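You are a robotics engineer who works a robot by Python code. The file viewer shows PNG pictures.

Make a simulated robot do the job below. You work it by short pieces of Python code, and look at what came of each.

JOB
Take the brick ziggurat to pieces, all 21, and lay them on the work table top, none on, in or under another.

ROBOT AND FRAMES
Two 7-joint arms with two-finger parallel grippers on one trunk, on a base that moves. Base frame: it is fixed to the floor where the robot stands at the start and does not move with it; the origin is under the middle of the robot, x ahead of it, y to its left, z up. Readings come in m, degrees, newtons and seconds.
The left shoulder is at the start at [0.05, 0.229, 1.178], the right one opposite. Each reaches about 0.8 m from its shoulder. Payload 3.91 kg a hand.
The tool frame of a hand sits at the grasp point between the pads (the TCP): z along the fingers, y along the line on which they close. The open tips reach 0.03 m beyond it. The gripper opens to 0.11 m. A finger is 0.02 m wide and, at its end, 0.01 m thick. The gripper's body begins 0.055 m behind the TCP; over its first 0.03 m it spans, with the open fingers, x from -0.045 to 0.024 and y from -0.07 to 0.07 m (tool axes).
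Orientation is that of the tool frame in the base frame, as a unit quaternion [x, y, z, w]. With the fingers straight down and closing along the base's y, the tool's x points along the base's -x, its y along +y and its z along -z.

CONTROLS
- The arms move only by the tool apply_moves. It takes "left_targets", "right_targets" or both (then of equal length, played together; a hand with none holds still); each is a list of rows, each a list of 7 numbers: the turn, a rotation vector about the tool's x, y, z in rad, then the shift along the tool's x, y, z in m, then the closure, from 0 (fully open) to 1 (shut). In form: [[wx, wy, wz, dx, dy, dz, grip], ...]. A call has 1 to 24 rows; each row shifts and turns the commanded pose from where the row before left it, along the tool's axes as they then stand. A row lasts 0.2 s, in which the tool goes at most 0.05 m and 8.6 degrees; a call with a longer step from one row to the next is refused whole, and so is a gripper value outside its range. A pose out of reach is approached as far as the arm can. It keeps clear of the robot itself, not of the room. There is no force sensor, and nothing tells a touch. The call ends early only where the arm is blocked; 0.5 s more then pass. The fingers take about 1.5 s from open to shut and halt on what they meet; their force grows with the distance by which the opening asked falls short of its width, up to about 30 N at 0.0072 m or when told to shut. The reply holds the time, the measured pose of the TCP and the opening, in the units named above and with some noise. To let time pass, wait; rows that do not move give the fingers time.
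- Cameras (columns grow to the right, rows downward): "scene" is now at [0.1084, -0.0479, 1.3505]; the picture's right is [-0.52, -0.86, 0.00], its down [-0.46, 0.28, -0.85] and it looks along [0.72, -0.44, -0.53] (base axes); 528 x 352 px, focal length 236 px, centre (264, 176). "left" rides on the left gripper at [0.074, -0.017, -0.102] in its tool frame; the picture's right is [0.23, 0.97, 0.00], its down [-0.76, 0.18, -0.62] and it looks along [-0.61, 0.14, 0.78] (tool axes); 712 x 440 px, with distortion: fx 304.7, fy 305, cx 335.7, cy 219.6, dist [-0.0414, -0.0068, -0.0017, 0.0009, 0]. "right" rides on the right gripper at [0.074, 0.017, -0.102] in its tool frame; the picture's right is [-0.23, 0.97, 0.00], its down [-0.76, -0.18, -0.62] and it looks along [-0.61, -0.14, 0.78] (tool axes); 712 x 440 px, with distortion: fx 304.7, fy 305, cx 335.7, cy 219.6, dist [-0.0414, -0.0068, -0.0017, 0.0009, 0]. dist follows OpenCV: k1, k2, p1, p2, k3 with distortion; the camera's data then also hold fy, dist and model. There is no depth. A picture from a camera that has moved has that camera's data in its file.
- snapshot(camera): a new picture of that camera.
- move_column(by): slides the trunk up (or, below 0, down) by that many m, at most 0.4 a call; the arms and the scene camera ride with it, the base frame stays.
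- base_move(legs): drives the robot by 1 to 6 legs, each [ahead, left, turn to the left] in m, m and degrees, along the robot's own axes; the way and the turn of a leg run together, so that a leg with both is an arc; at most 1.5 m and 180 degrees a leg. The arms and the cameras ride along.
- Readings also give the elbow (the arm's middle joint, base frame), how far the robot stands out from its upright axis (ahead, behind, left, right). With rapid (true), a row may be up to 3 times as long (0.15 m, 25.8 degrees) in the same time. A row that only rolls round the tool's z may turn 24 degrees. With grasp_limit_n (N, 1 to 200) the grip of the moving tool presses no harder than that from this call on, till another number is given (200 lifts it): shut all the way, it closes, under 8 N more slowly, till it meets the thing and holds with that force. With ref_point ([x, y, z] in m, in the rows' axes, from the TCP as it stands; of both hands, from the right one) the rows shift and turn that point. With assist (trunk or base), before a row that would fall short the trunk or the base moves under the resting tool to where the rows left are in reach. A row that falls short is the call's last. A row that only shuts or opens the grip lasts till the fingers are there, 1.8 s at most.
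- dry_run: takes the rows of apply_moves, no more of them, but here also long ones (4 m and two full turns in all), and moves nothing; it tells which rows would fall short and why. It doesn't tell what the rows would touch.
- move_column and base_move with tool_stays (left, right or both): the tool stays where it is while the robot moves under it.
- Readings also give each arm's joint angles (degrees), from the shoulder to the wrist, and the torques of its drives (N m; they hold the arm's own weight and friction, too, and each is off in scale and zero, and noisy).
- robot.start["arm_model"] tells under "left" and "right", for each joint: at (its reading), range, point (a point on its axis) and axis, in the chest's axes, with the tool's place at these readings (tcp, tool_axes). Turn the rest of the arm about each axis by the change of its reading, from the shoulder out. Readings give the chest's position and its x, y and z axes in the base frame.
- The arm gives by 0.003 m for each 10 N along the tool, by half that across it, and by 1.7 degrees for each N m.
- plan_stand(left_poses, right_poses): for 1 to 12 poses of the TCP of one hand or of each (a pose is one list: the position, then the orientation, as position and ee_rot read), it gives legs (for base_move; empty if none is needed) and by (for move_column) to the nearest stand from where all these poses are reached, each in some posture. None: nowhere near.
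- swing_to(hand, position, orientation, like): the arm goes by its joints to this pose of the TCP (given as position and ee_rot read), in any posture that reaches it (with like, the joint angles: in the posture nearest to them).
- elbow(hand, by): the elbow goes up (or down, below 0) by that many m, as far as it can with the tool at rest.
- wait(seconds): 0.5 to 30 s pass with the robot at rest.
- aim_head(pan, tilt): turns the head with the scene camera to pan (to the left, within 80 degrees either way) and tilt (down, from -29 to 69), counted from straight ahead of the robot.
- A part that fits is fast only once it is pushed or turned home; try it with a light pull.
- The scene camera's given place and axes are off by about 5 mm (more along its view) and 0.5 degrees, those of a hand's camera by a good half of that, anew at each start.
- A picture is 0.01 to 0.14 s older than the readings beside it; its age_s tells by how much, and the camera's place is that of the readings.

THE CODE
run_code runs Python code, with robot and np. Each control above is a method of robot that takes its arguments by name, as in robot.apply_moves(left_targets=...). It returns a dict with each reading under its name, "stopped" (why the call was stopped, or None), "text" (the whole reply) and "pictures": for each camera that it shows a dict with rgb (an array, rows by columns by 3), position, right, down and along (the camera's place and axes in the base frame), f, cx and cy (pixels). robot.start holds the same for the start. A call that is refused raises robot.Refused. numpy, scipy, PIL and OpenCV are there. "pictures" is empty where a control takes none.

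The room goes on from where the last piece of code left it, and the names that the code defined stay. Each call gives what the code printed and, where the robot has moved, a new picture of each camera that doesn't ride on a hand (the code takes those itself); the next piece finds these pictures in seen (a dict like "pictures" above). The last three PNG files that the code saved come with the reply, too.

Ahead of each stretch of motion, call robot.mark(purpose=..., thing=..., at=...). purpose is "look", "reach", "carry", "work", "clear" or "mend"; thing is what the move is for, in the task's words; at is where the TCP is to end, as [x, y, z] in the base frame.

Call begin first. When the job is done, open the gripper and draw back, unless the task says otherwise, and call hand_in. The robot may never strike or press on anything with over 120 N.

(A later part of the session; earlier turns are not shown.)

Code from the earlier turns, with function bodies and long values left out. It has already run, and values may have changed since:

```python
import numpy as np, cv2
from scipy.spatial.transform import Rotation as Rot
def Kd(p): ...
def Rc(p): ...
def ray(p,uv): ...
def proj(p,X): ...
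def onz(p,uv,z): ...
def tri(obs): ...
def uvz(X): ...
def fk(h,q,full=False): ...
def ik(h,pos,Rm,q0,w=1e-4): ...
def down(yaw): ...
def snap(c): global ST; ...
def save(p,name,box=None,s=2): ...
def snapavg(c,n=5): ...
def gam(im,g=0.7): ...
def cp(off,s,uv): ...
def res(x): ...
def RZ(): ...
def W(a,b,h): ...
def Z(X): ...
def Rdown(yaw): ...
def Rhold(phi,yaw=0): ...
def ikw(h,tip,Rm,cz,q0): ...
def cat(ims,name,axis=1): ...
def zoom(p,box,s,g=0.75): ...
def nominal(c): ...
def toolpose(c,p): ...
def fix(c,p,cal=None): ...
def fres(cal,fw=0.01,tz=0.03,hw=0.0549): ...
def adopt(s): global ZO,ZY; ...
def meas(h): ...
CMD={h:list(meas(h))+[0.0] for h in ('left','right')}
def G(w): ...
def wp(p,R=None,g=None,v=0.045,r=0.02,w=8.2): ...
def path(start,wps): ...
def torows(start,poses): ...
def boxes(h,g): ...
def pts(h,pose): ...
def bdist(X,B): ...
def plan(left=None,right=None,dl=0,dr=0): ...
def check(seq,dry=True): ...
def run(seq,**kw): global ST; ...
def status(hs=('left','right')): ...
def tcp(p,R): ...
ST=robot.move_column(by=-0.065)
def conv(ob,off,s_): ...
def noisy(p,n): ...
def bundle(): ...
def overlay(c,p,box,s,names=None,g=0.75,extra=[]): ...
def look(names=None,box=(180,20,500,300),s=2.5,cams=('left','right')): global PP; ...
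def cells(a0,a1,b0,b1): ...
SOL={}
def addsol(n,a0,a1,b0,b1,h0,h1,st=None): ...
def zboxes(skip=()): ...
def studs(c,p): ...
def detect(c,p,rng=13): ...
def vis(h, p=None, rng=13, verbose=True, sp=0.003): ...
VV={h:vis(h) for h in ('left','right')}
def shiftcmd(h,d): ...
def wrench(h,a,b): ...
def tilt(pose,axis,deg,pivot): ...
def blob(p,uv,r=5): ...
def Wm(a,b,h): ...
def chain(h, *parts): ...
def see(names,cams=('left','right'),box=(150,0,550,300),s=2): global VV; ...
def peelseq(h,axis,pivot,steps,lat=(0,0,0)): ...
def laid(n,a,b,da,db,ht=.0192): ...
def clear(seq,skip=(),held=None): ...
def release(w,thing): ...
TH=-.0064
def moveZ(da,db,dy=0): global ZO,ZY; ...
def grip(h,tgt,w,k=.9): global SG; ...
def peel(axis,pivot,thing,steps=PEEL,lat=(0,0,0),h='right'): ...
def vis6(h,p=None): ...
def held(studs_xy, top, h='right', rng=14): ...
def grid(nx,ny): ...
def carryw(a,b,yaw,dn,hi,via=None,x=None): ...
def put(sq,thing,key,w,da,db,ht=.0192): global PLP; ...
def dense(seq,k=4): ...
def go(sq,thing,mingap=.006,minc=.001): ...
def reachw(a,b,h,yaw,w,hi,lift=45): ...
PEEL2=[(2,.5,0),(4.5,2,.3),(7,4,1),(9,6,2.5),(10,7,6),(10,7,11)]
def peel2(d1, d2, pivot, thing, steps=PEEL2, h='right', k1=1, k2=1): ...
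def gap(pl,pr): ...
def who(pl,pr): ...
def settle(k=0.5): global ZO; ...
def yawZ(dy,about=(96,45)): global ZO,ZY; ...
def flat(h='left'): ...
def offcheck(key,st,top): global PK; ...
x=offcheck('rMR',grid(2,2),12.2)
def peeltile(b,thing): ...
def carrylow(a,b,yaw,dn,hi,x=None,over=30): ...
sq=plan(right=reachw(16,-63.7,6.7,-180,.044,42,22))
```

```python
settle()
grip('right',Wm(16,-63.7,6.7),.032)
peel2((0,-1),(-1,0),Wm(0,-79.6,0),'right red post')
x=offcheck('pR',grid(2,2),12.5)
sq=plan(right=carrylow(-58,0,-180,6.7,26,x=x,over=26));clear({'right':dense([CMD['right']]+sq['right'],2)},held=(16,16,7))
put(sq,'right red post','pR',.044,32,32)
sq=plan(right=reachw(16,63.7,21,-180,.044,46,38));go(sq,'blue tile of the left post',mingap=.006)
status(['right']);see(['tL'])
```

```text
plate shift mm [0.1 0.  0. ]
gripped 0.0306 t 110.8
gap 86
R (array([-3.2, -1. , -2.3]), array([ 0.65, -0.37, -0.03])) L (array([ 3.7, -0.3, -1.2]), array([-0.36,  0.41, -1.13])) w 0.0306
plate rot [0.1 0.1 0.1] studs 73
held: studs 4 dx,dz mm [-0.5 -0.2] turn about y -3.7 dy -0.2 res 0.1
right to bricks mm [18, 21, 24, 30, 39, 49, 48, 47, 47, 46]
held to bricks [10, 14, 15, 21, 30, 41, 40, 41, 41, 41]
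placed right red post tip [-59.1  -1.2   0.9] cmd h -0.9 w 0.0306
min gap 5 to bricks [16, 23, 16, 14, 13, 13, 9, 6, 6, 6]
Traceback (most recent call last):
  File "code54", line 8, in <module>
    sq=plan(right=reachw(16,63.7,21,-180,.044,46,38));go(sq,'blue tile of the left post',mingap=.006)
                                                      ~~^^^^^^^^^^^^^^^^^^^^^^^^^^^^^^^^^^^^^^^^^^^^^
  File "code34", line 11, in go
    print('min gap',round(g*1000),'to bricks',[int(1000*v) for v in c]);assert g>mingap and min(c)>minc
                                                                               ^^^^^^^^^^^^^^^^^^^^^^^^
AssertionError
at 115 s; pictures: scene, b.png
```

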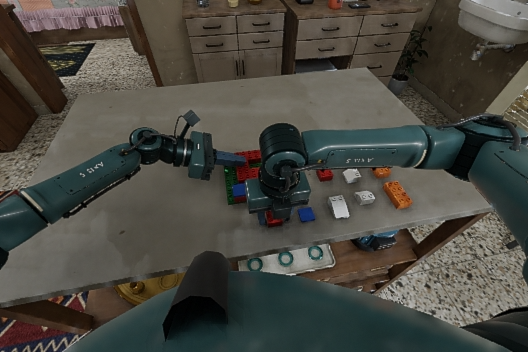

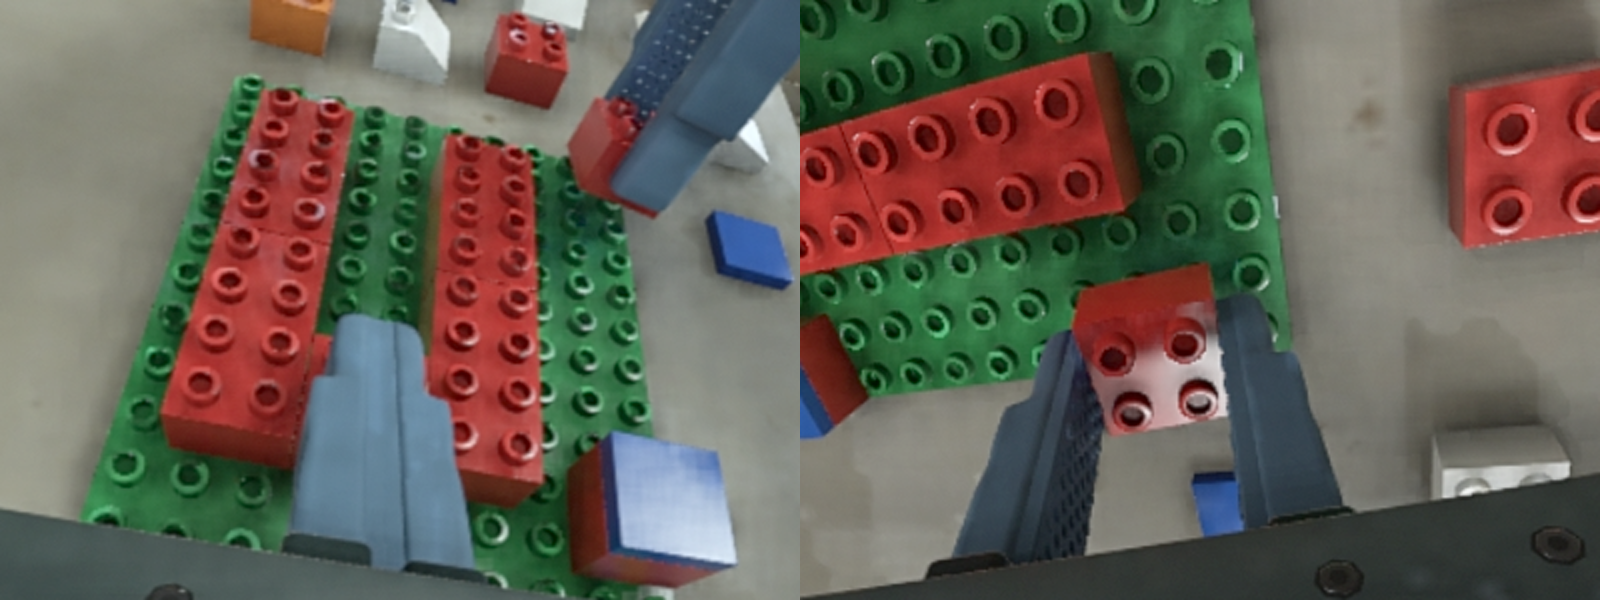

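```python
sq=plan(right=reachw(127.4,-32,6.7,-270,.044,50,42));go(sq,'rear right red brick',mingap=.006)
status(['right']);see(['rBR'])
```

```text
min gap 33 to bricks [18, 25, 26, 26, 28, 28, 28, 28, 24, 23, 23, 23, 23, 24, 24, 24, 24, 25, 25, 26, 25, 23, 15, 8, 6, 6, 6, 3]
right tip [128.4 -30.4   7.8] err mm [1.  1.6 1.1] deg [ 0.01 -0.2  -0.1 ] w 0.0444 q [69.5, 23.2, -71.6, 73.7, -111.0, 93.8, 138.0] tq [14.49, 0.5, 5.48, 2.59, 0.02, -0.03, -0.21]
left studs 60 med res px 0.36 tip [96.7 42.3 28.7] -cmd [-0.3  0.1 12.7] deg [-1.26 -0.7  -0.15] -reading [-0.9  0.3  0.2]
right studs 41 med res px 0.32 tip [126.8 -31.2   7.8] -cmd [-0.6  0.8  1.1] deg [-0.03 -0.1  -0.02] -reading [-1.2 -0.8  0.1]
at 118 s; pictures: scene, a.png
```

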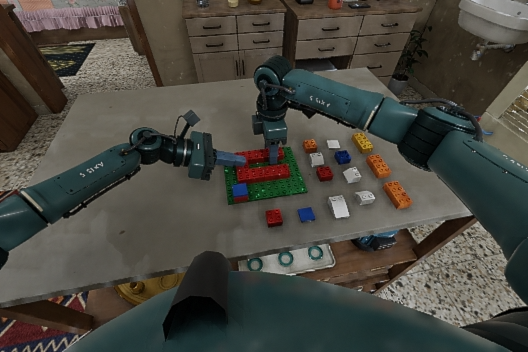

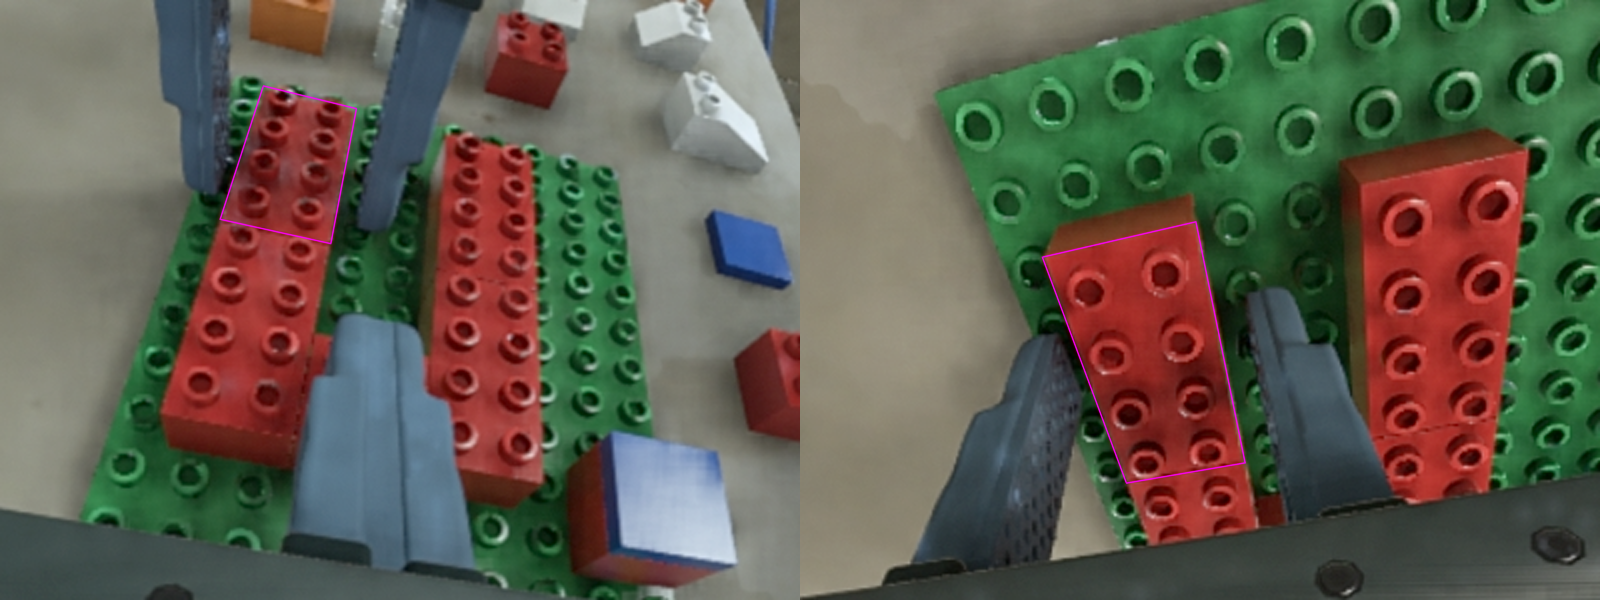

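```python
settle()
grip('right',Wm(127.4,-31.8,6.7),.032)
peel2((1,0),(0,-1),Wm(143.3,-63.7,0),'rear right red brick',k2=.85)
x=offcheck('rBR',grid(4,2),12.5)
def carryfar(a,b,yaw,dn,x=None,hi=48):
    z=Z(CMD['right'][0])*1000;R=Rdown(yaw)
    if x is not None: R=R@Rot.from_rotvec([0,-x[2],0]).as_matrix();dn=dn+x[1]*1000
    th=TH*1000+dn
    return [wp(Wm(z[0],z[1]-4,hi),v=.03,r=.015),wp(Wm(a,b,hi-2),R,r=.025,w=8.4),wp(Wm(a,b,th+8),v=.025,r=.004),wp(Wm(a,b,th-1.2),v=.008)]
sq=plan(right=carryfar(135,-380,-270,6.7,x));clear({'right':dense([CMD['right']]+sq['right'],2)},held=(32,16,7));check(sq)
```

```text
plate shift mm [0.7 0.2 0. ]
gripped 0.0305 t 118.6
gap 60
R (array([2.2, 2.2, 1.3]), array([-0.57,  0.98,  0.17])) L (array([ 1.7, -0.2, -0.6]), array([-0.16,  0.1 , -0.39])) w 0.0305
plate rot [0.1 0.1 0.1] studs 63
held: studs 8 dx,dz mm [0.2 0.8] turn about y 1.1 dy 0.2 res 0.07
right to bricks mm [29, 41, 41, 41, 29, 28, 29, 31, 37, 37, 38, 29, 29, 29, 30, 42, 47, 55, 54, 54, 54, 54]
held to bricks [10, 24, 32, 20, 19, 19, 21, 23, 24, 28, 21, 20, 21, 22, 22, 24, 24, 32, 31, 32, 32, 32]
rows 11 gap mm [78, 122, 165, 205, 243, 282, 322, 363, 382, 378, 377]
right lowest over plate top mm [45, 45, 45, 45, 45, 45, 45, 45, 28, 7, 0]
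every row is in reach
at 120 s; pictures: scene, b.png
```

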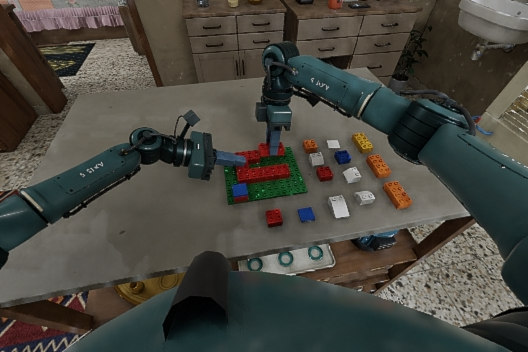

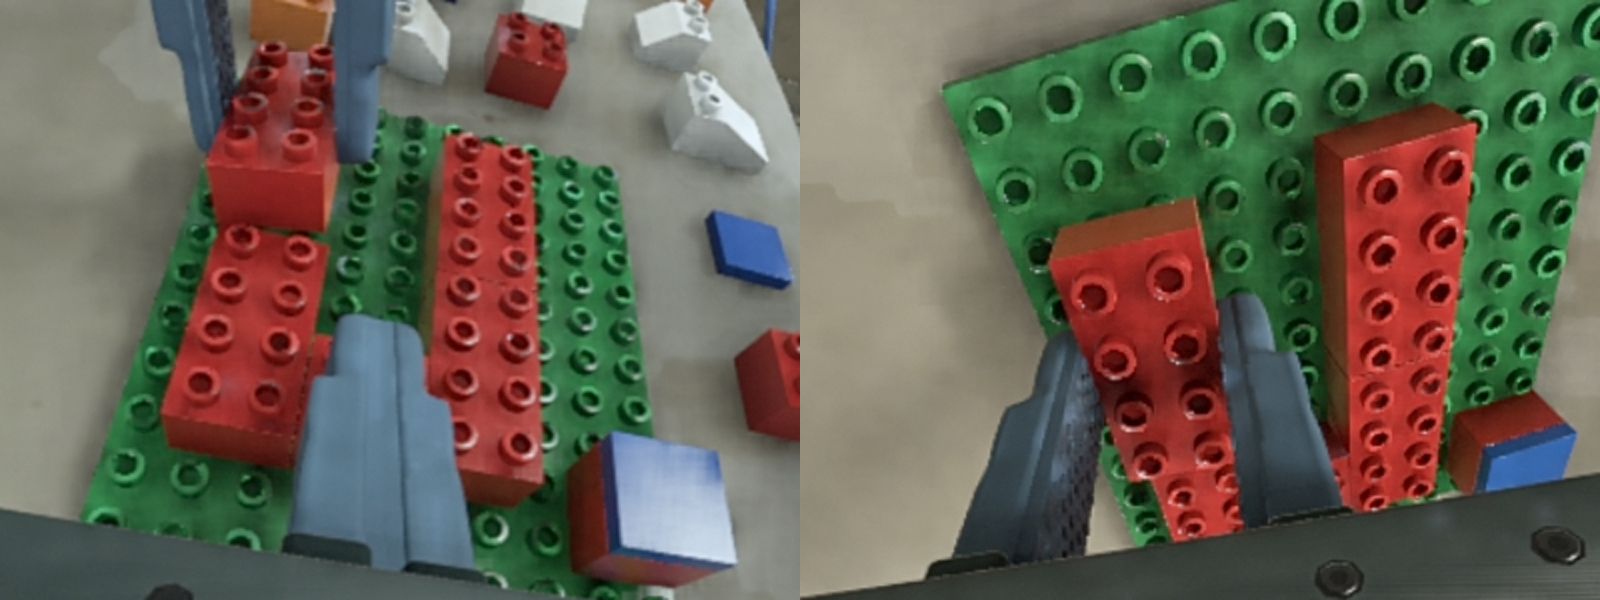

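```python
put(sq,'rear right red brick','rBR',.044,32,64)
print(who(CMD['left'],[Wm(129,31.8,6.7),Rdown(-180),G(.076)]),who(CMD['left'],[Wm(127.4,17,6.7),Rdown(-270),G(.044)]))
print(who(CMD['left'],[Wm(62,31.8,6.7),Rdown(-180),G(.076)]),who(CMD['left'],[Wm(63.7,17,6.7),Rdown(-270),G(.044)]))
```

```text
placed rear right red brick tip [ 135.4 -381.7    0.6] cmd h -0.1 w 0.0305
[('tip', 'tip', 14), ('tip', 'mid', 13), ('mid', 'tip', 8), ('mid', 'mid', 8), ('mid', 'car', 14), ('car', 'body', 15), ('car', 'mid', 13), ('car', 'car', 10), ('car', 'body', 15)] [('tip', 'tip', 14), ('tip', 'mid', 10), ('tip', 'tip', 14), ('tip', 'mid', 10)]
[('body', 'body', 15), ('tip', 'tip', 15), ('tip', 'mid', 15), ('mid', 'tip', 9), ('mid', 'mid', 8), ('mid', 'car', 14), ('car', 'body', 15), ('car', 'mid', 13), ('car', 'car', 10)] [('tip', 'tip', 14), ('tip', 'mid', 10), ('tip', 'tip', 14), ('tip', 'mid', 10)]
at 123 s; pictures: scene
```

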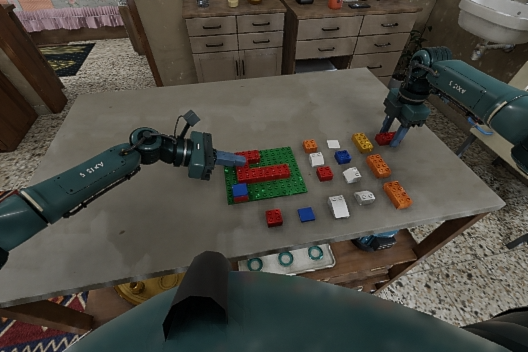

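```python
sq=plan(right=reachw(127.4,16,6.7,-270,.043,48,42));go(sq,'rear left red brick',mingap=.006)
status(['right']);see(['rBL'])
```

```text
min gap 12 to bricks [19, 26, 26, 26, 26, 30, 27, 27, 28, 28, 28, 29, 34, 30, 29, 29, 25, 24, 16, 8, 5, 5, 5, 3]
right tip [129.1  14.8   8. ] err mm [ 1.7 -1.2  1.3] deg [ 0.08 -0.18 -0.08] w 0.0438 q [70.0, 16.0, -71.7, 69.0, -112.6, 94.2, 140.4] tq [15.31, -0.64, 5.45, 2.3, -0.01, -0.12, -0.28]
left studs 34 med res px 0.35 tip [96.6 42.2 28.6] -cmd [ 0.3  0.2 12.6] deg [-1.24 -0.71 -0.17] -reading [-0.3  0.3  0.2]
right studs 39 med res px 0.39 tip [128.2  14.9   8.2] -cmd [ 0.8 -1.1  1.5] deg [ 0.05 -0.18 -0.21] -reading [-1.1  0.2  0.3]
at 126 s; pictures: scene, a.png
```

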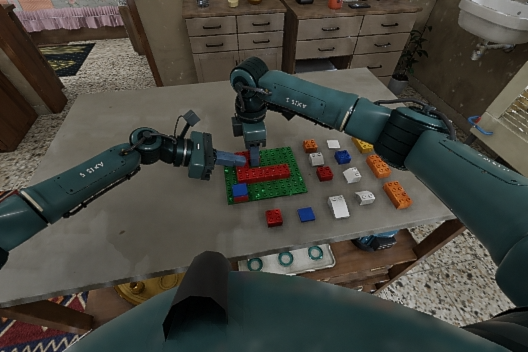

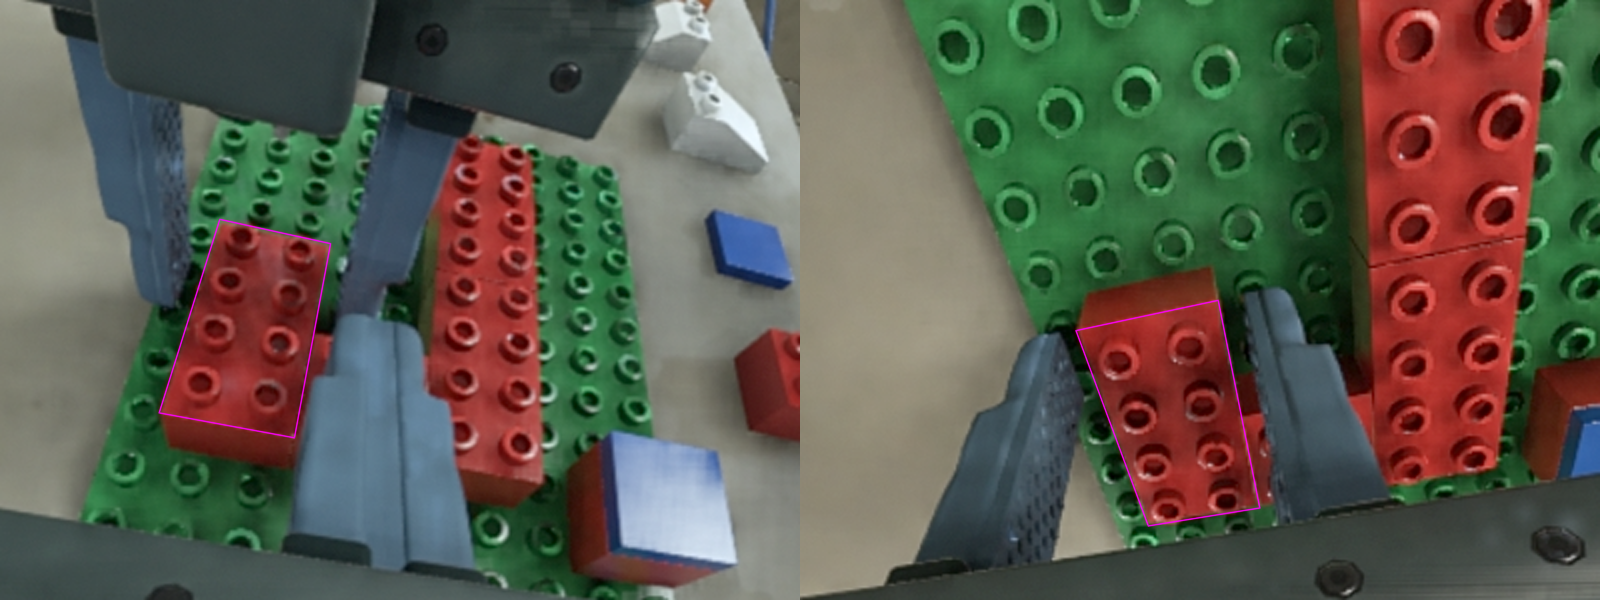

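```python
def peel2(d1,d2,pivot,thing,steps=PEEL2,h='right',k1=1,k2=1,drift=(0,0)):
    ax=lambda d:np.cross([0,0,1],[d[0],d[1],0]);out=[]
    for t1,t2,up in steps:
        v=ax(d1)*t1*k1+ax(d2)*t2*k2;n=np.linalg.norm(v);q=tilt(CMD[h],v/n,n,pivot);f=np.clip((up-5)/6,0,1)
        out.append([q[0]+RZ()@[f*drift[0]/1000,f*drift[1]/1000,up/1000],q[1],q[2]])
    sq=plan(**{h:out});g=min(gap(CMD['left'],q) for q in out);print('gap',round(g*1000));assert g>.003
    robot.mark(purpose='work',thing=thing,at=tcp(*out[-1][:2]))
    run(sq);print('R',wrench('right',SG,ST),'L',wrench('left',SG,ST),'w',ST[h+'_width'])
settle()
grip('right',Wm(127.4,17,6.7),.032)
peel2((1,0),(0,-1),Wm(143.3,0,0),'rear left red brick',k2=.8,drift=(3,0))
x=offcheck('rBL',[(u-14.8,v) for u,v in grid(4,2)],12.5)
```

```text
plate shift mm [ 0.3 -0.1  0. ]
gripped 0.0305 t 127.3
gap 14
R (array([-8.9, -1.3, -0.6]), array([ 0.57, -1.73, -0.29])) L (array([-3. ,  1. ,  0.7]), array([-0.  , -0.31,  0.58])) w 0.0305
plate rot [0.  0.1 0. ] studs 54
held: studs 8 dx,dz mm [-0.1  0.7] turn about y 2.4 dy 0.1 res 0.24
at 129 s; pictures: scene, b.png
```

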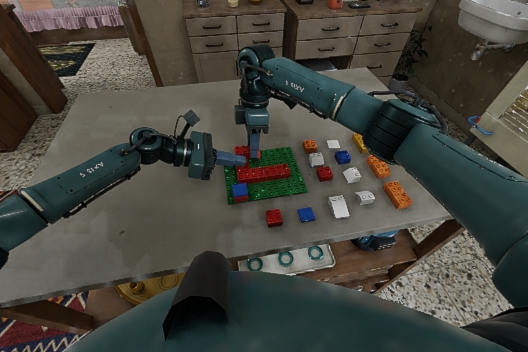

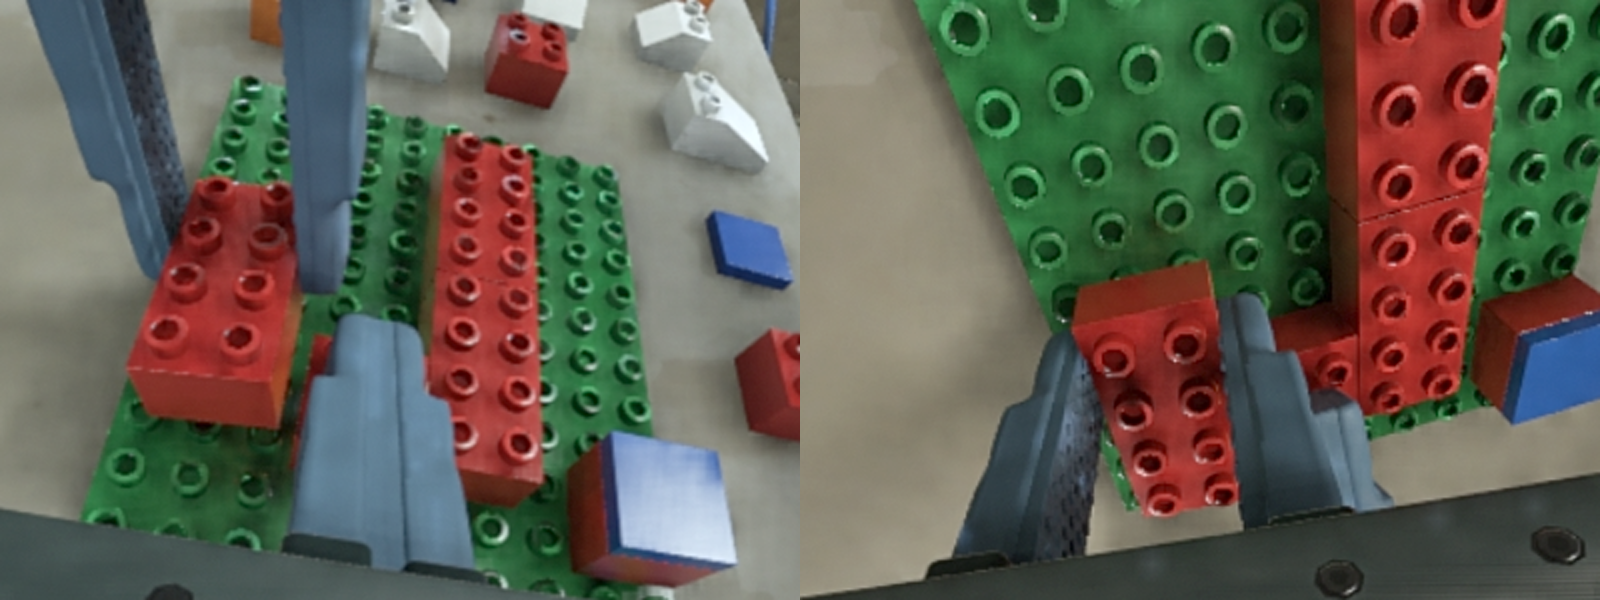

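```python
z=Z(CMD['right'][0])*1000
w=carryfar(70,-395,-270,6.7,x);w[0]=wp(Wm(z[0]+3,z[1]-25,47),v=.03,r=.015)
sq=plan(right=w);clear({'right':dense([CMD['right']]+sq['right'],2)},held=(47,16,7))
put(sq,'rear left red brick','rBL',.044,32,94)
sq=plan(right=reachw(63.7,-32,6.7,-270,.044,46,42));go(sq,'front right red brick',mingap=.006)
status(['right']);see(['rFR'])
```

```text
right to bricks mm [22, 34, 37, 40, 40, 40, 33, 28, 28, 29, 30, 29, 29, 30, 28, 28, 29, 31, 42, 46, 42, 40, 39, 35, 35, 34]
held to bricks [8, 19, 23, 29, 28, 17, 17, 19, 21, 20, 20, 21, 20, 18, 19, 20, 22, 23, 24, 28, 28, 33, 33, 33, 33, 33]
placed rear left red brick tip [  70.9 -395.9    1.6] cmd h -0.2 w 0.0305
min gap 59 to bricks [18, 25, 26, 26, 26, 26, 27, 27, 27, 27, 28, 27, 28, 28, 34, 23, 22, 21, 13, 7, 6, 6, 6, 3]
right tip [ 65.9 -32.6   5.4] err mm [ 2.2 -0.6 -1.3] deg [-0.34 -0.19 -0.1 ] w 0.0445 q [64.1, 29.3, -69.6, 91.2, -112.6, 97.1, 147.8] tq [12.94, 0.57, 5.66, 2.61, 0.0, -0.1, -0.28]
left studs 63 med res px 0.36 tip [96.6 42.2 28.5] -cmd [ 0.7  0.1 12.5] deg [-1.36 -0.67 -0.13] -reading [ 0.5  0.7 -1.5]
right studs 46 med res px 0.36 tip [ 66.1 -31.    5.5] -cmd [ 2.4  1.  -1.2] deg [-0.35 -0.07 -0.15] -reading [0.5 1.6 0.2]
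at 136 s; pictures: scene, a.png
```

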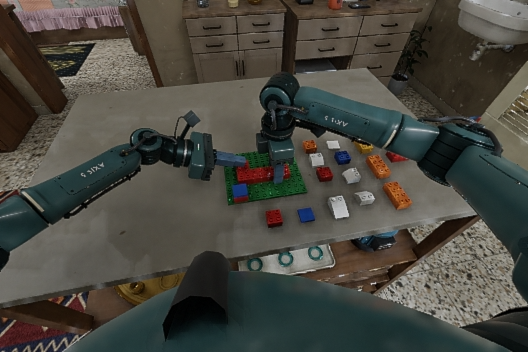

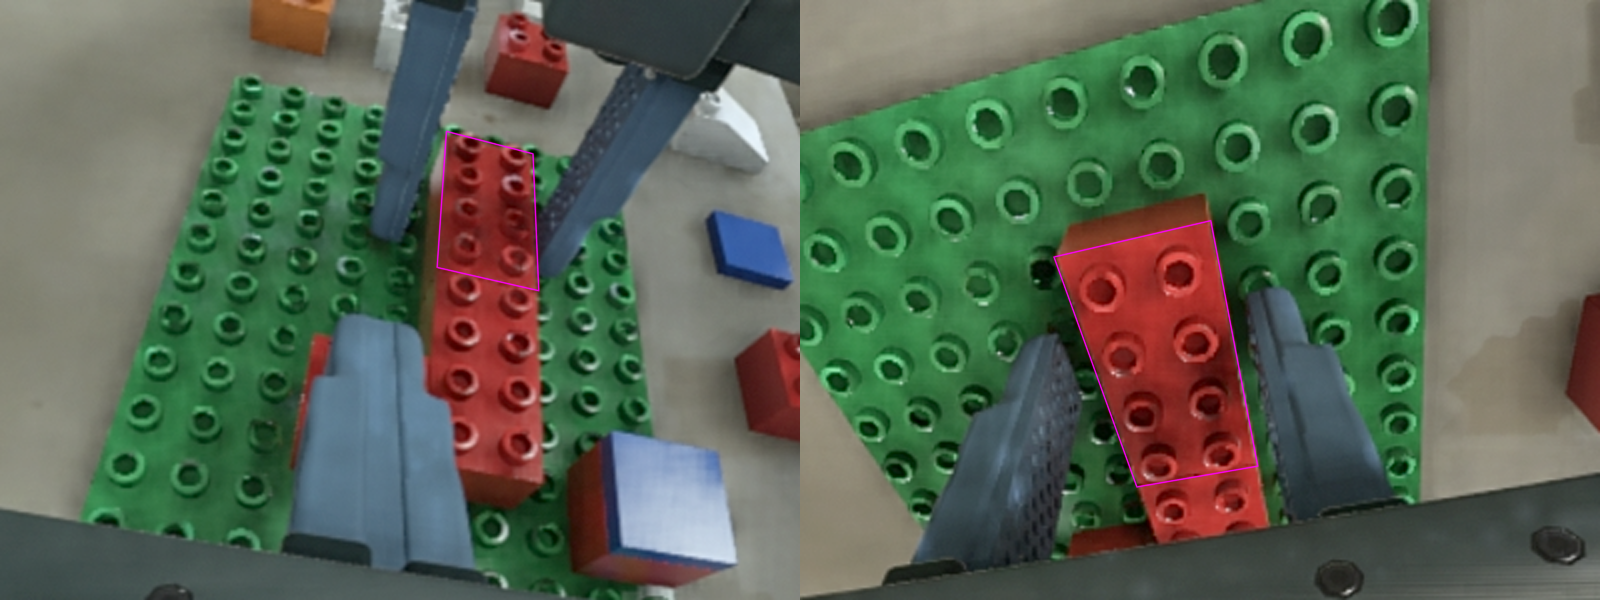

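```python
settle()
grip('right',Wm(63.7,-31.8,6.7),.032)
peel2((-1,0),(0,-1),Wm(47.8,-63.7,0),'front right red brick',k2=.85)
x=offcheck('rFR',grid(4,2),12.5)
sq=plan(right=carryfar(5,-380,-270,6.7,x));clear({'right':dense([CMD['right']]+sq['right'],2)},held=(32,16,7))
put(sq,'front right red brick','rFR',.044,32,64)
sq=plan(right=reachw(63.7,16,6.7,-270,.043,48,42));go(sq,'front left red brick',mingap=.006)
status(['right']);see(['rFL'])
```

```text
plate shift mm [-0.2 -0.5  0. ]
gripped 0.0304 t 136.2
gap 61
R (array([ 1. ,  1.3, -1.1]), array([ 0.34, -0.13,  0.08])) L (array([-1.2, -0.1,  0.4]), array([ 0.11, -0.12,  0.35])) w 0.0304
plate rot [ 0.   0.1 -0.1] studs 70
held: studs 8 dx,dz mm [-0.2  0.1] turn about y 1.3 dy -0.2 res 0.3
right to bricks mm [29, 41, 41, 42, 31, 28, 28, 30, 28, 29, 30, 29, 29, 29, 31, 44, 43, 41, 39, 36, 35, 35]
held to bricks [10, 24, 32, 22, 19, 19, 21, 19, 20, 21, 20, 20, 21, 22, 23, 25, 27, 34, 33, 33, 33, 33]
placed front right red brick tip [   4.5 -379.7    1.7] cmd h -0.8 w 0.0304
min gap 12 to bricks [19, 25, 26, 26, 26, 29, 27, 27, 28, 28, 29, 29, 35, 42, 43, 37, 25, 24, 16, 9, 5, 5, 5, 3]
right tip [61.8 16.2  6.5] err mm [-1.9  0.2 -0.2] deg [-0.08 -0.24  0.13] w 0.0434 q [65.2, 22.6, -71.0, 88.5, -113.5, 97.7, 151.7] tq [12.76, 0.31, 5.55, 2.73, 0.06, -0.07, -0.19]
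left studs 37 med res px 0.4 tip [96.6 42.3 28.5] -cmd [ 0.5 -0.4 12.5] deg [-1.33 -0.69 -0.12] -reading [ 0.4  0.5 -1.4]
right studs 48 med res px 0.33 tip [63.5 15.3  7. ] -cmd [-0.2 -0.7  0.3] deg [-0.06 -0.2   0.14] -reading [ 1.8 -1.   0.5]
at 144 s; pictures: scene, b.png, a.png
```

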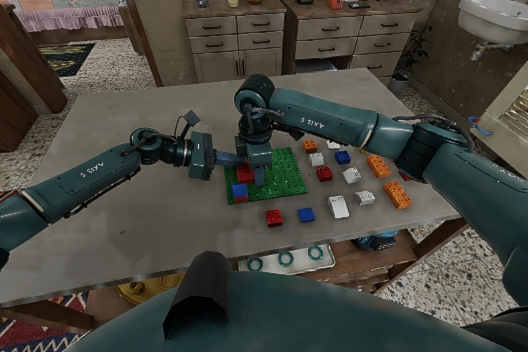

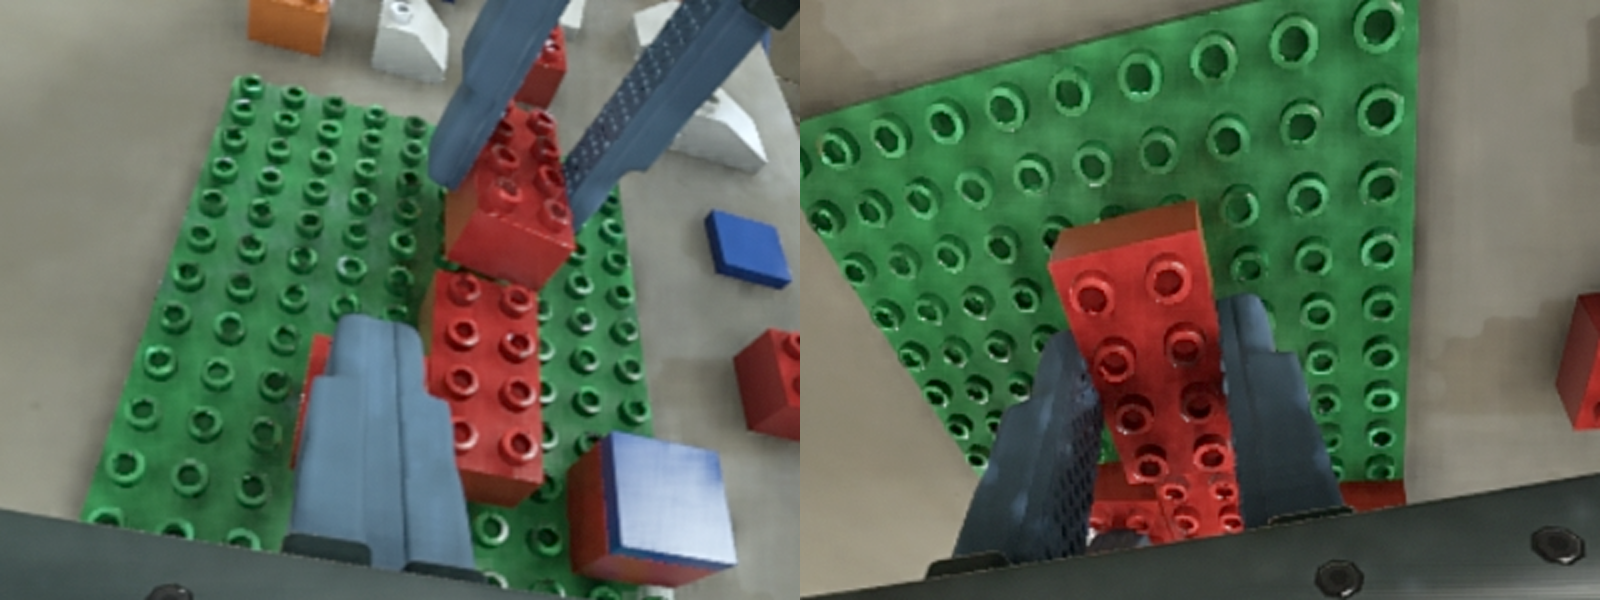

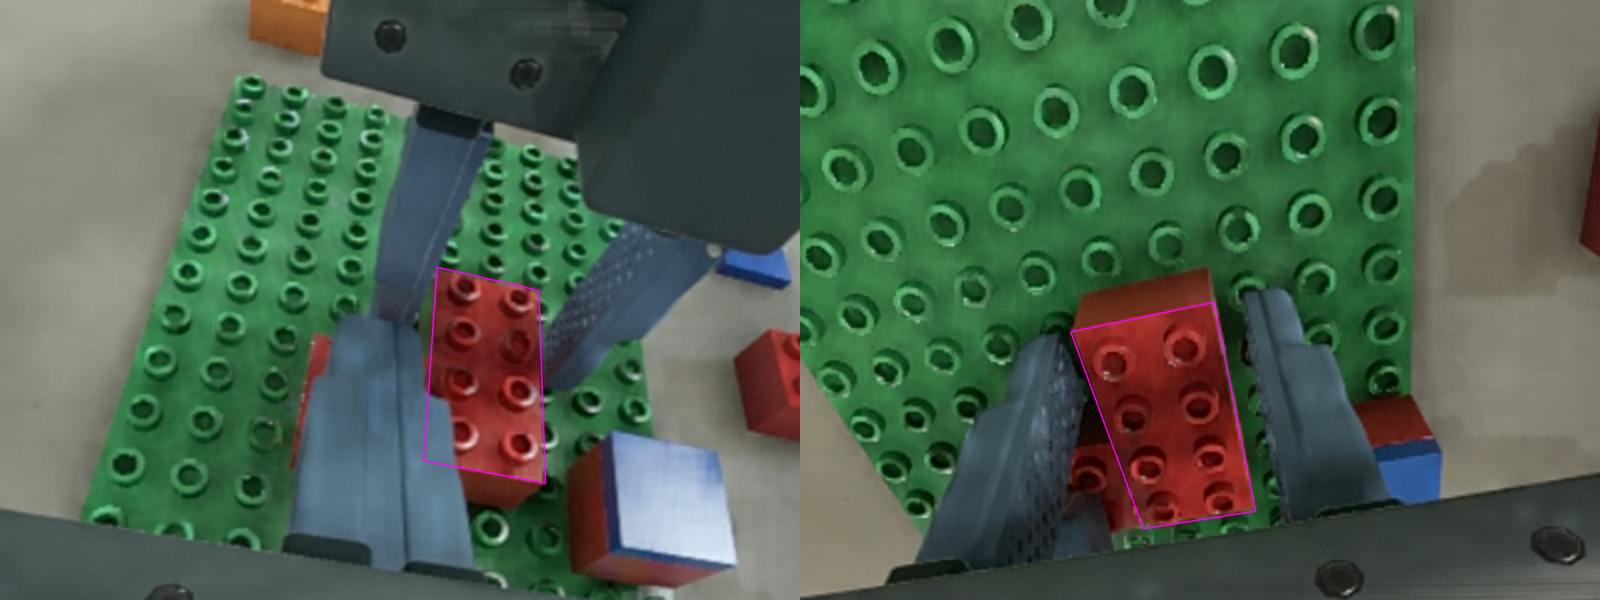

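```python
settle()
grip('right',Wm(63.7,17,6.7),.032)
peel2((-1,0),(0,-1),Wm(47.8,0,0),'front left red brick',k2=.8,drift=(-3,0))
x=offcheck('rFL',[(u-14.8,v) for u,v in grid(4,2)],12.5)
z=Z(CMD['right'][0])*1000
w=carryfar(-58,-395,-270,6.7,x);w[0]=wp(Wm(z[0]-1,z[1]-25,47),v=.03,r=.015)
LS=chain('left',(2,None),[wp(Wm(96,42.5,29),v=.007,r=.001),wp(Wm(96,44,39),v=.01,r=.005),wp(Wm(95.5,76,37),v=.018,r=.006),wp(Wm(95.5,75.5,19),v=.009)])
sq=plan(LS,w);clear(sq);clear({'right':dense([CMD['right']]+sq['right'],2)},held=(47,16,7))
put(sq,'front left red brick','rFL',.044,32,94);LOFF=np.zeros(3)
see(['rML','pL'],cams=('left',));status(['left']);SL0=ST
```

```text
plate shift mm [-0.6  0.1  0. ]
gripped 0.0305 t 144.7
gap 15
R (array([ 1.5, -4.4, -0.6]), array([ 0.65, -0.1 ,  0.12])) L (array([ 7.1, -0.5, -2.3]), array([-0.49,  0.7 , -1.56])) w 0.0305
plate rot [-0.  -0.  -0.2] studs 58
held: studs 8 dx,dz mm [-1.3  0.4] turn about y 1.9 dy -0.4 res 0.13
left to bricks mm [-10, -10, -9, -3, 5, 6, 15, 12, 6, 6, 6, 6, 6]
right to bricks mm [35, 40, 40, 29, 31, 29, 30, 28, 31, 42, 38, 33, 31]
right to bricks mm [22, 35, 38, 40, 40, 40, 35, 29, 30, 31, 29, 29, 30, 30, 28, 28, 29, 31, 37, 42, 39, 38, 36, 33, 32, 31]
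held to bricks [8, 14, 25, 29, 31, 18, 18, 19, 20, 19, 19, 21, 19, 19, 20, 21, 21, 23, 24, 28, 29, 30, 30, 30, 30, 30]
placed front left red brick tip [ -58.  -394.5   -0.6] cmd h -0.5 w 0.0305
left studs 100 med res px 0.33 tip [96.7 75.6 19.6] -cmd [1.2 0.1 0.6] deg [-0.08 -0.15 -0.31] -reading [ 3.  -1.8 -0.3]
left tip [93.8 77.5 19.8] err mm [-1.7  2.   0.8] deg [-0.02 -0.06 -0.15] w 0.0 q [56.6, 29.8, -72.5, 74.7, -53.9, 49.2, -78.4] tq [13.05, 0.83, 5.29, 2.55, 0.56, -0.24, 0.0]
at 151 s; pictures: scene, b.png, a.png
```

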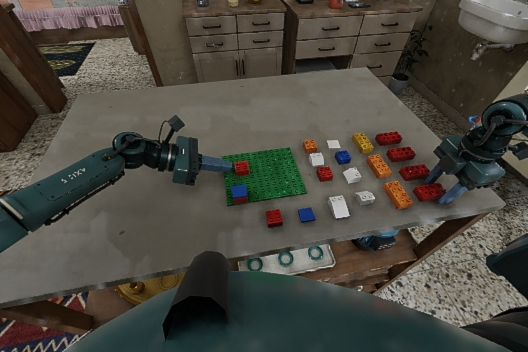

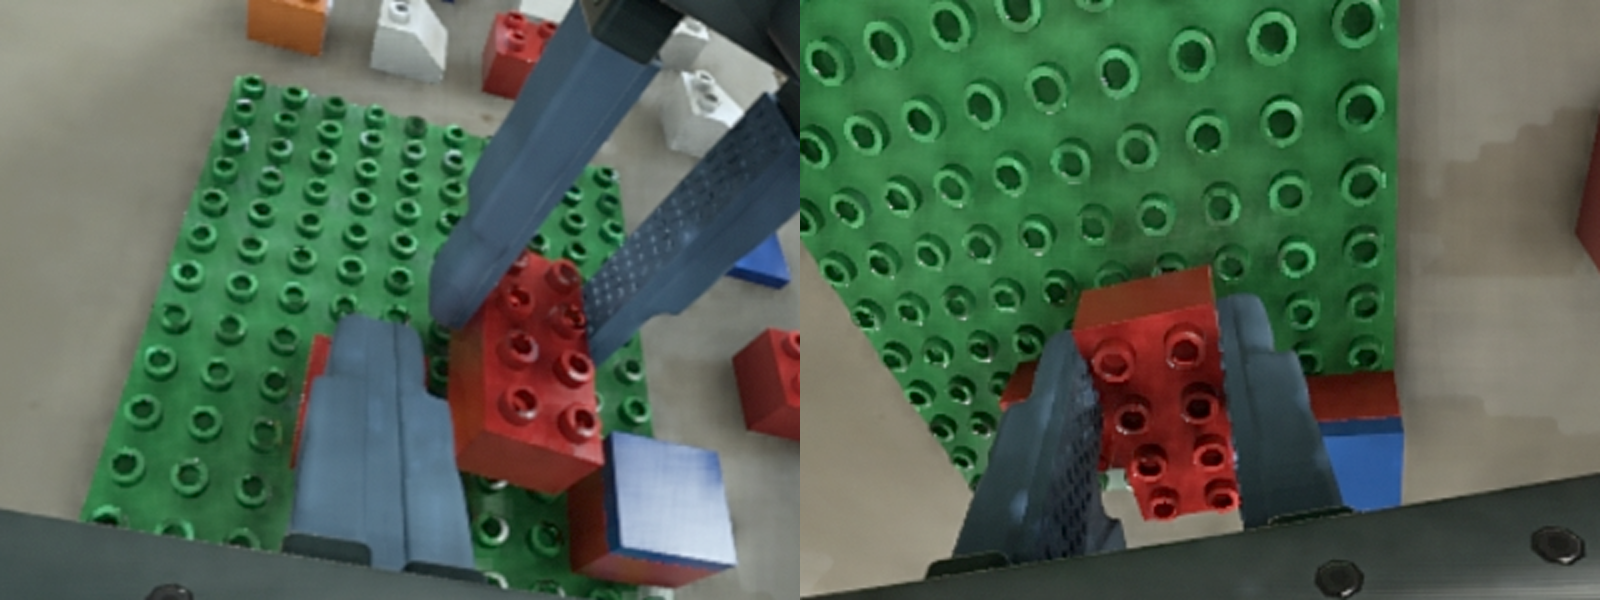

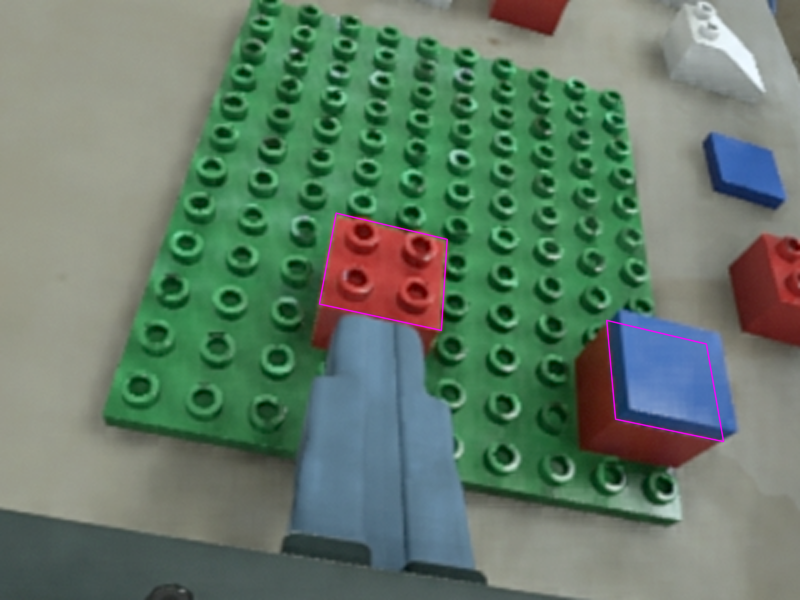

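```python
settle(.8)
CMD['left'][0]=CMD['left'][0]+.8*(VV['left'][0]-CMD['left'][0])
LW=[wp(Wm(95.5,74.5,10),v=.004),wp(Wm(95.5,74.5,-1),v=.002)]
sq=plan(LW,reachw(95.5,46,6.7,-270,.044,48,42));go(sq,'middle left red brick (left hand presses the plate)',mingap=.006)
LOFF=np.array([0,0,.011]);status();print(wrench('left',SL0,ST));see(['rML'])
```

```text
plate shift mm [-2.3  1.5  0. ]
min gap 19 to bricks [18, 25, 25, 27, 26, 26, 27, 27, 27, 27, 29, 28, 28, 29, 36, 42, 42, 43, 43, 33, 23, 23, 15, 8, 6, 6, 6, 3]
left tip [95.  75.4 10. ] err mm [-0.5  0.9 11. ] deg [-1.16 -0.4  -0.33] w 0.0 q [55.0, 28.7, -71.5, 72.5, -52.9, 49.7, -81.3] tq [6.18, 2.86, -0.92, -0.63, -1.77, -0.5, -0.07]
right tip [96.4 48.6  5.8] err mm [ 0.9  2.6 -0.9] deg [-0.08 -0.32  0.  ] w 0.0448 q [68.2, 14.4, -72.2, 76.2, -113.6, 96.0, 148.5] tq [13.8, -1.46, 5.2, 2.42, 0.05, -0.12, -0.29]
(array([ -2.5,  -1.3, -15.2]), array([ 0.01, -0.58,  1.14]))
left studs 43 med res px 0.37 tip [96.5 74.1  9.7] -cmd [ 1.  -0.4 10.7] deg [-1.21 -0.42 -0.35] -reading [ 1.4 -1.2 -0.4]
right studs 38 med res px 0.38 tip [95.5 47.8  6.6] -cmd [-0.   1.8 -0.1] deg [-0.09 -0.13 -0.19] -reading [-0.8 -0.8  0.9]
at 155 s; pictures: scene, a.png
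```

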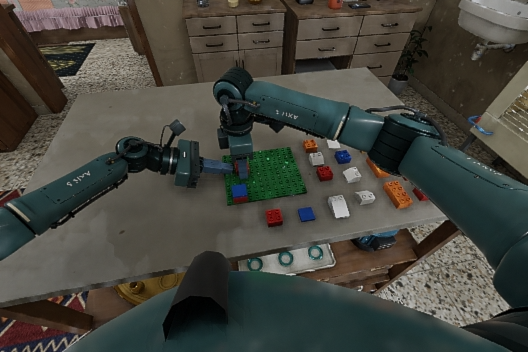

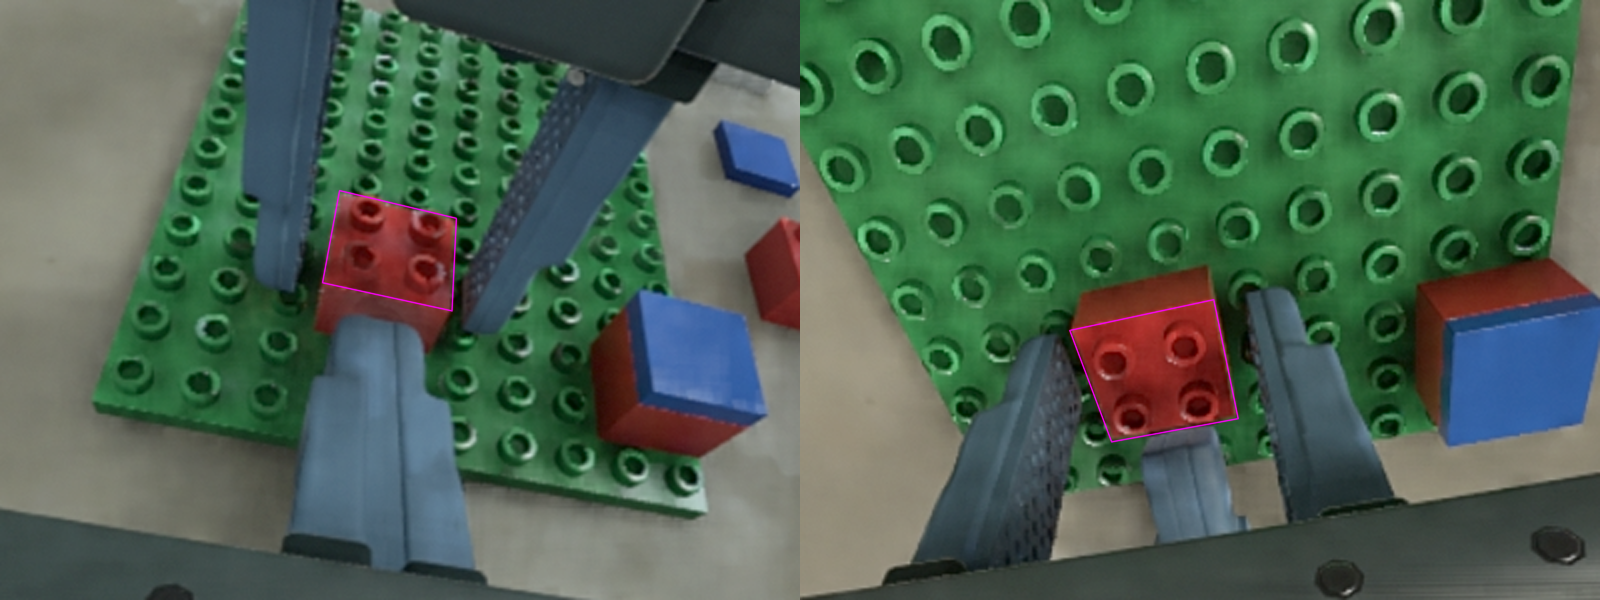

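```python
settle()
grip('right',Wm(95.5,47.5,6.7),.032)
peel2((-1,0),(0,-1),Wm(79.6,31.8,0),'middle left red brick',k2=.85)
x=offcheck('rML',grid(2,2),12.5)
sq=plan(right=carrylow(203,-45,-270,6.7,32,x=x,over=30));clear({'right':dense([CMD['right']]+sq['right'],2)},held=(16,16,7));check(sq)
```

```text
plate shift mm [-0.1  0.5  0. ]
gripped 0.0307 t 155.6
gap 12
R (array([-0.6, -0.6,  0.5]), array([ 0.23, -0.21,  0.02])) L (array([-1.8,  3.6, -0.2]), array([-0.39, -0.03, -0.07])) w 0.0307
plate rot [0.1 0.1 0.1] studs 50
held: studs 4 dx,dz mm [-2.  1.] turn about y -1.8 dy -0.3 res 0.35
right to bricks mm [20, 25, 26, 26, 26, 26, 27, 30, 33, 39, 35, 33, 33, 33]
held to bricks [12, 17, 18, 18, 18, 19, 19, 21, 24, 30, 27, 27, 27, 27]
rows 7 gap mm [30, 53, 81, 109, 117, 105, 100]
right lowest over plate top mm [29, 30, 30, 31, 24, 7, 0]
every row is in reach
at 157 s; pictures: scene, b.png
```

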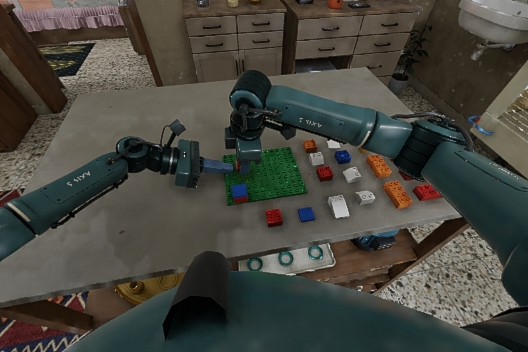

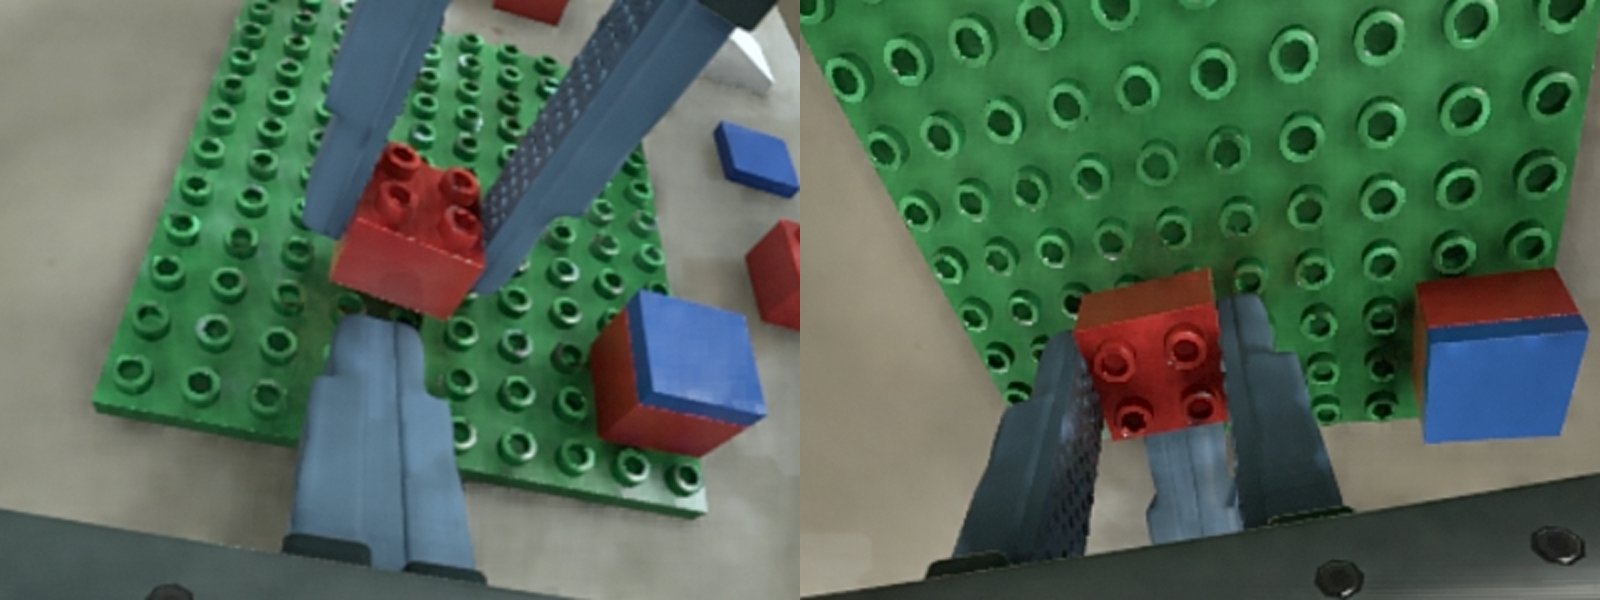

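```python
put(sq,'middle left red brick','rML',.044,32,32)
sq=plan(right=reachw(16,63.7,21,-180,.044,46,40));go(sq,'blue tile of the left post',mingap=.008)
status(['right']);see(['tL'])
```

```text
placed middle left red brick tip [202.2 -48.5   2.1] cmd h 0.3 w 0.0307
min gap 26 to bricks [18, 23, 24, 24, 26, 30, 37, 38, 38, 38, 38, 39, 39, 39, 40, 33, 26, 18, 15, 16, 15, 14, 10, 6, 6, 6]
right tip [14.4 59.9 20.9] err mm [-1.6 -3.8 -0.1] deg [-0.34 -0.2  -0.15] w 0.0446 q [71.3, 19.4, -79.9, 96.5, -107.3, 95.8, 76.2] tq [12.47, -1.18, 5.63, 1.86, -0.04, -0.15, -0.23]
left studs 100 med res px 0.31 tip [96.4 74.2  9.7] -cmd [ 0.8  0.2 10.7] deg [-1.33 -0.47 -0.26] -reading [-0.7  0.5 -0.6]
right studs 39 med res px 0.27 tip [14.5 61.9 20.7] -cmd [-1.5 -1.8 -0.3] deg [-0.36 -0.18 -0.32] -reading [ 0.1  1.8 -0.3]
at 163 s; pictures: scene, a.png
```

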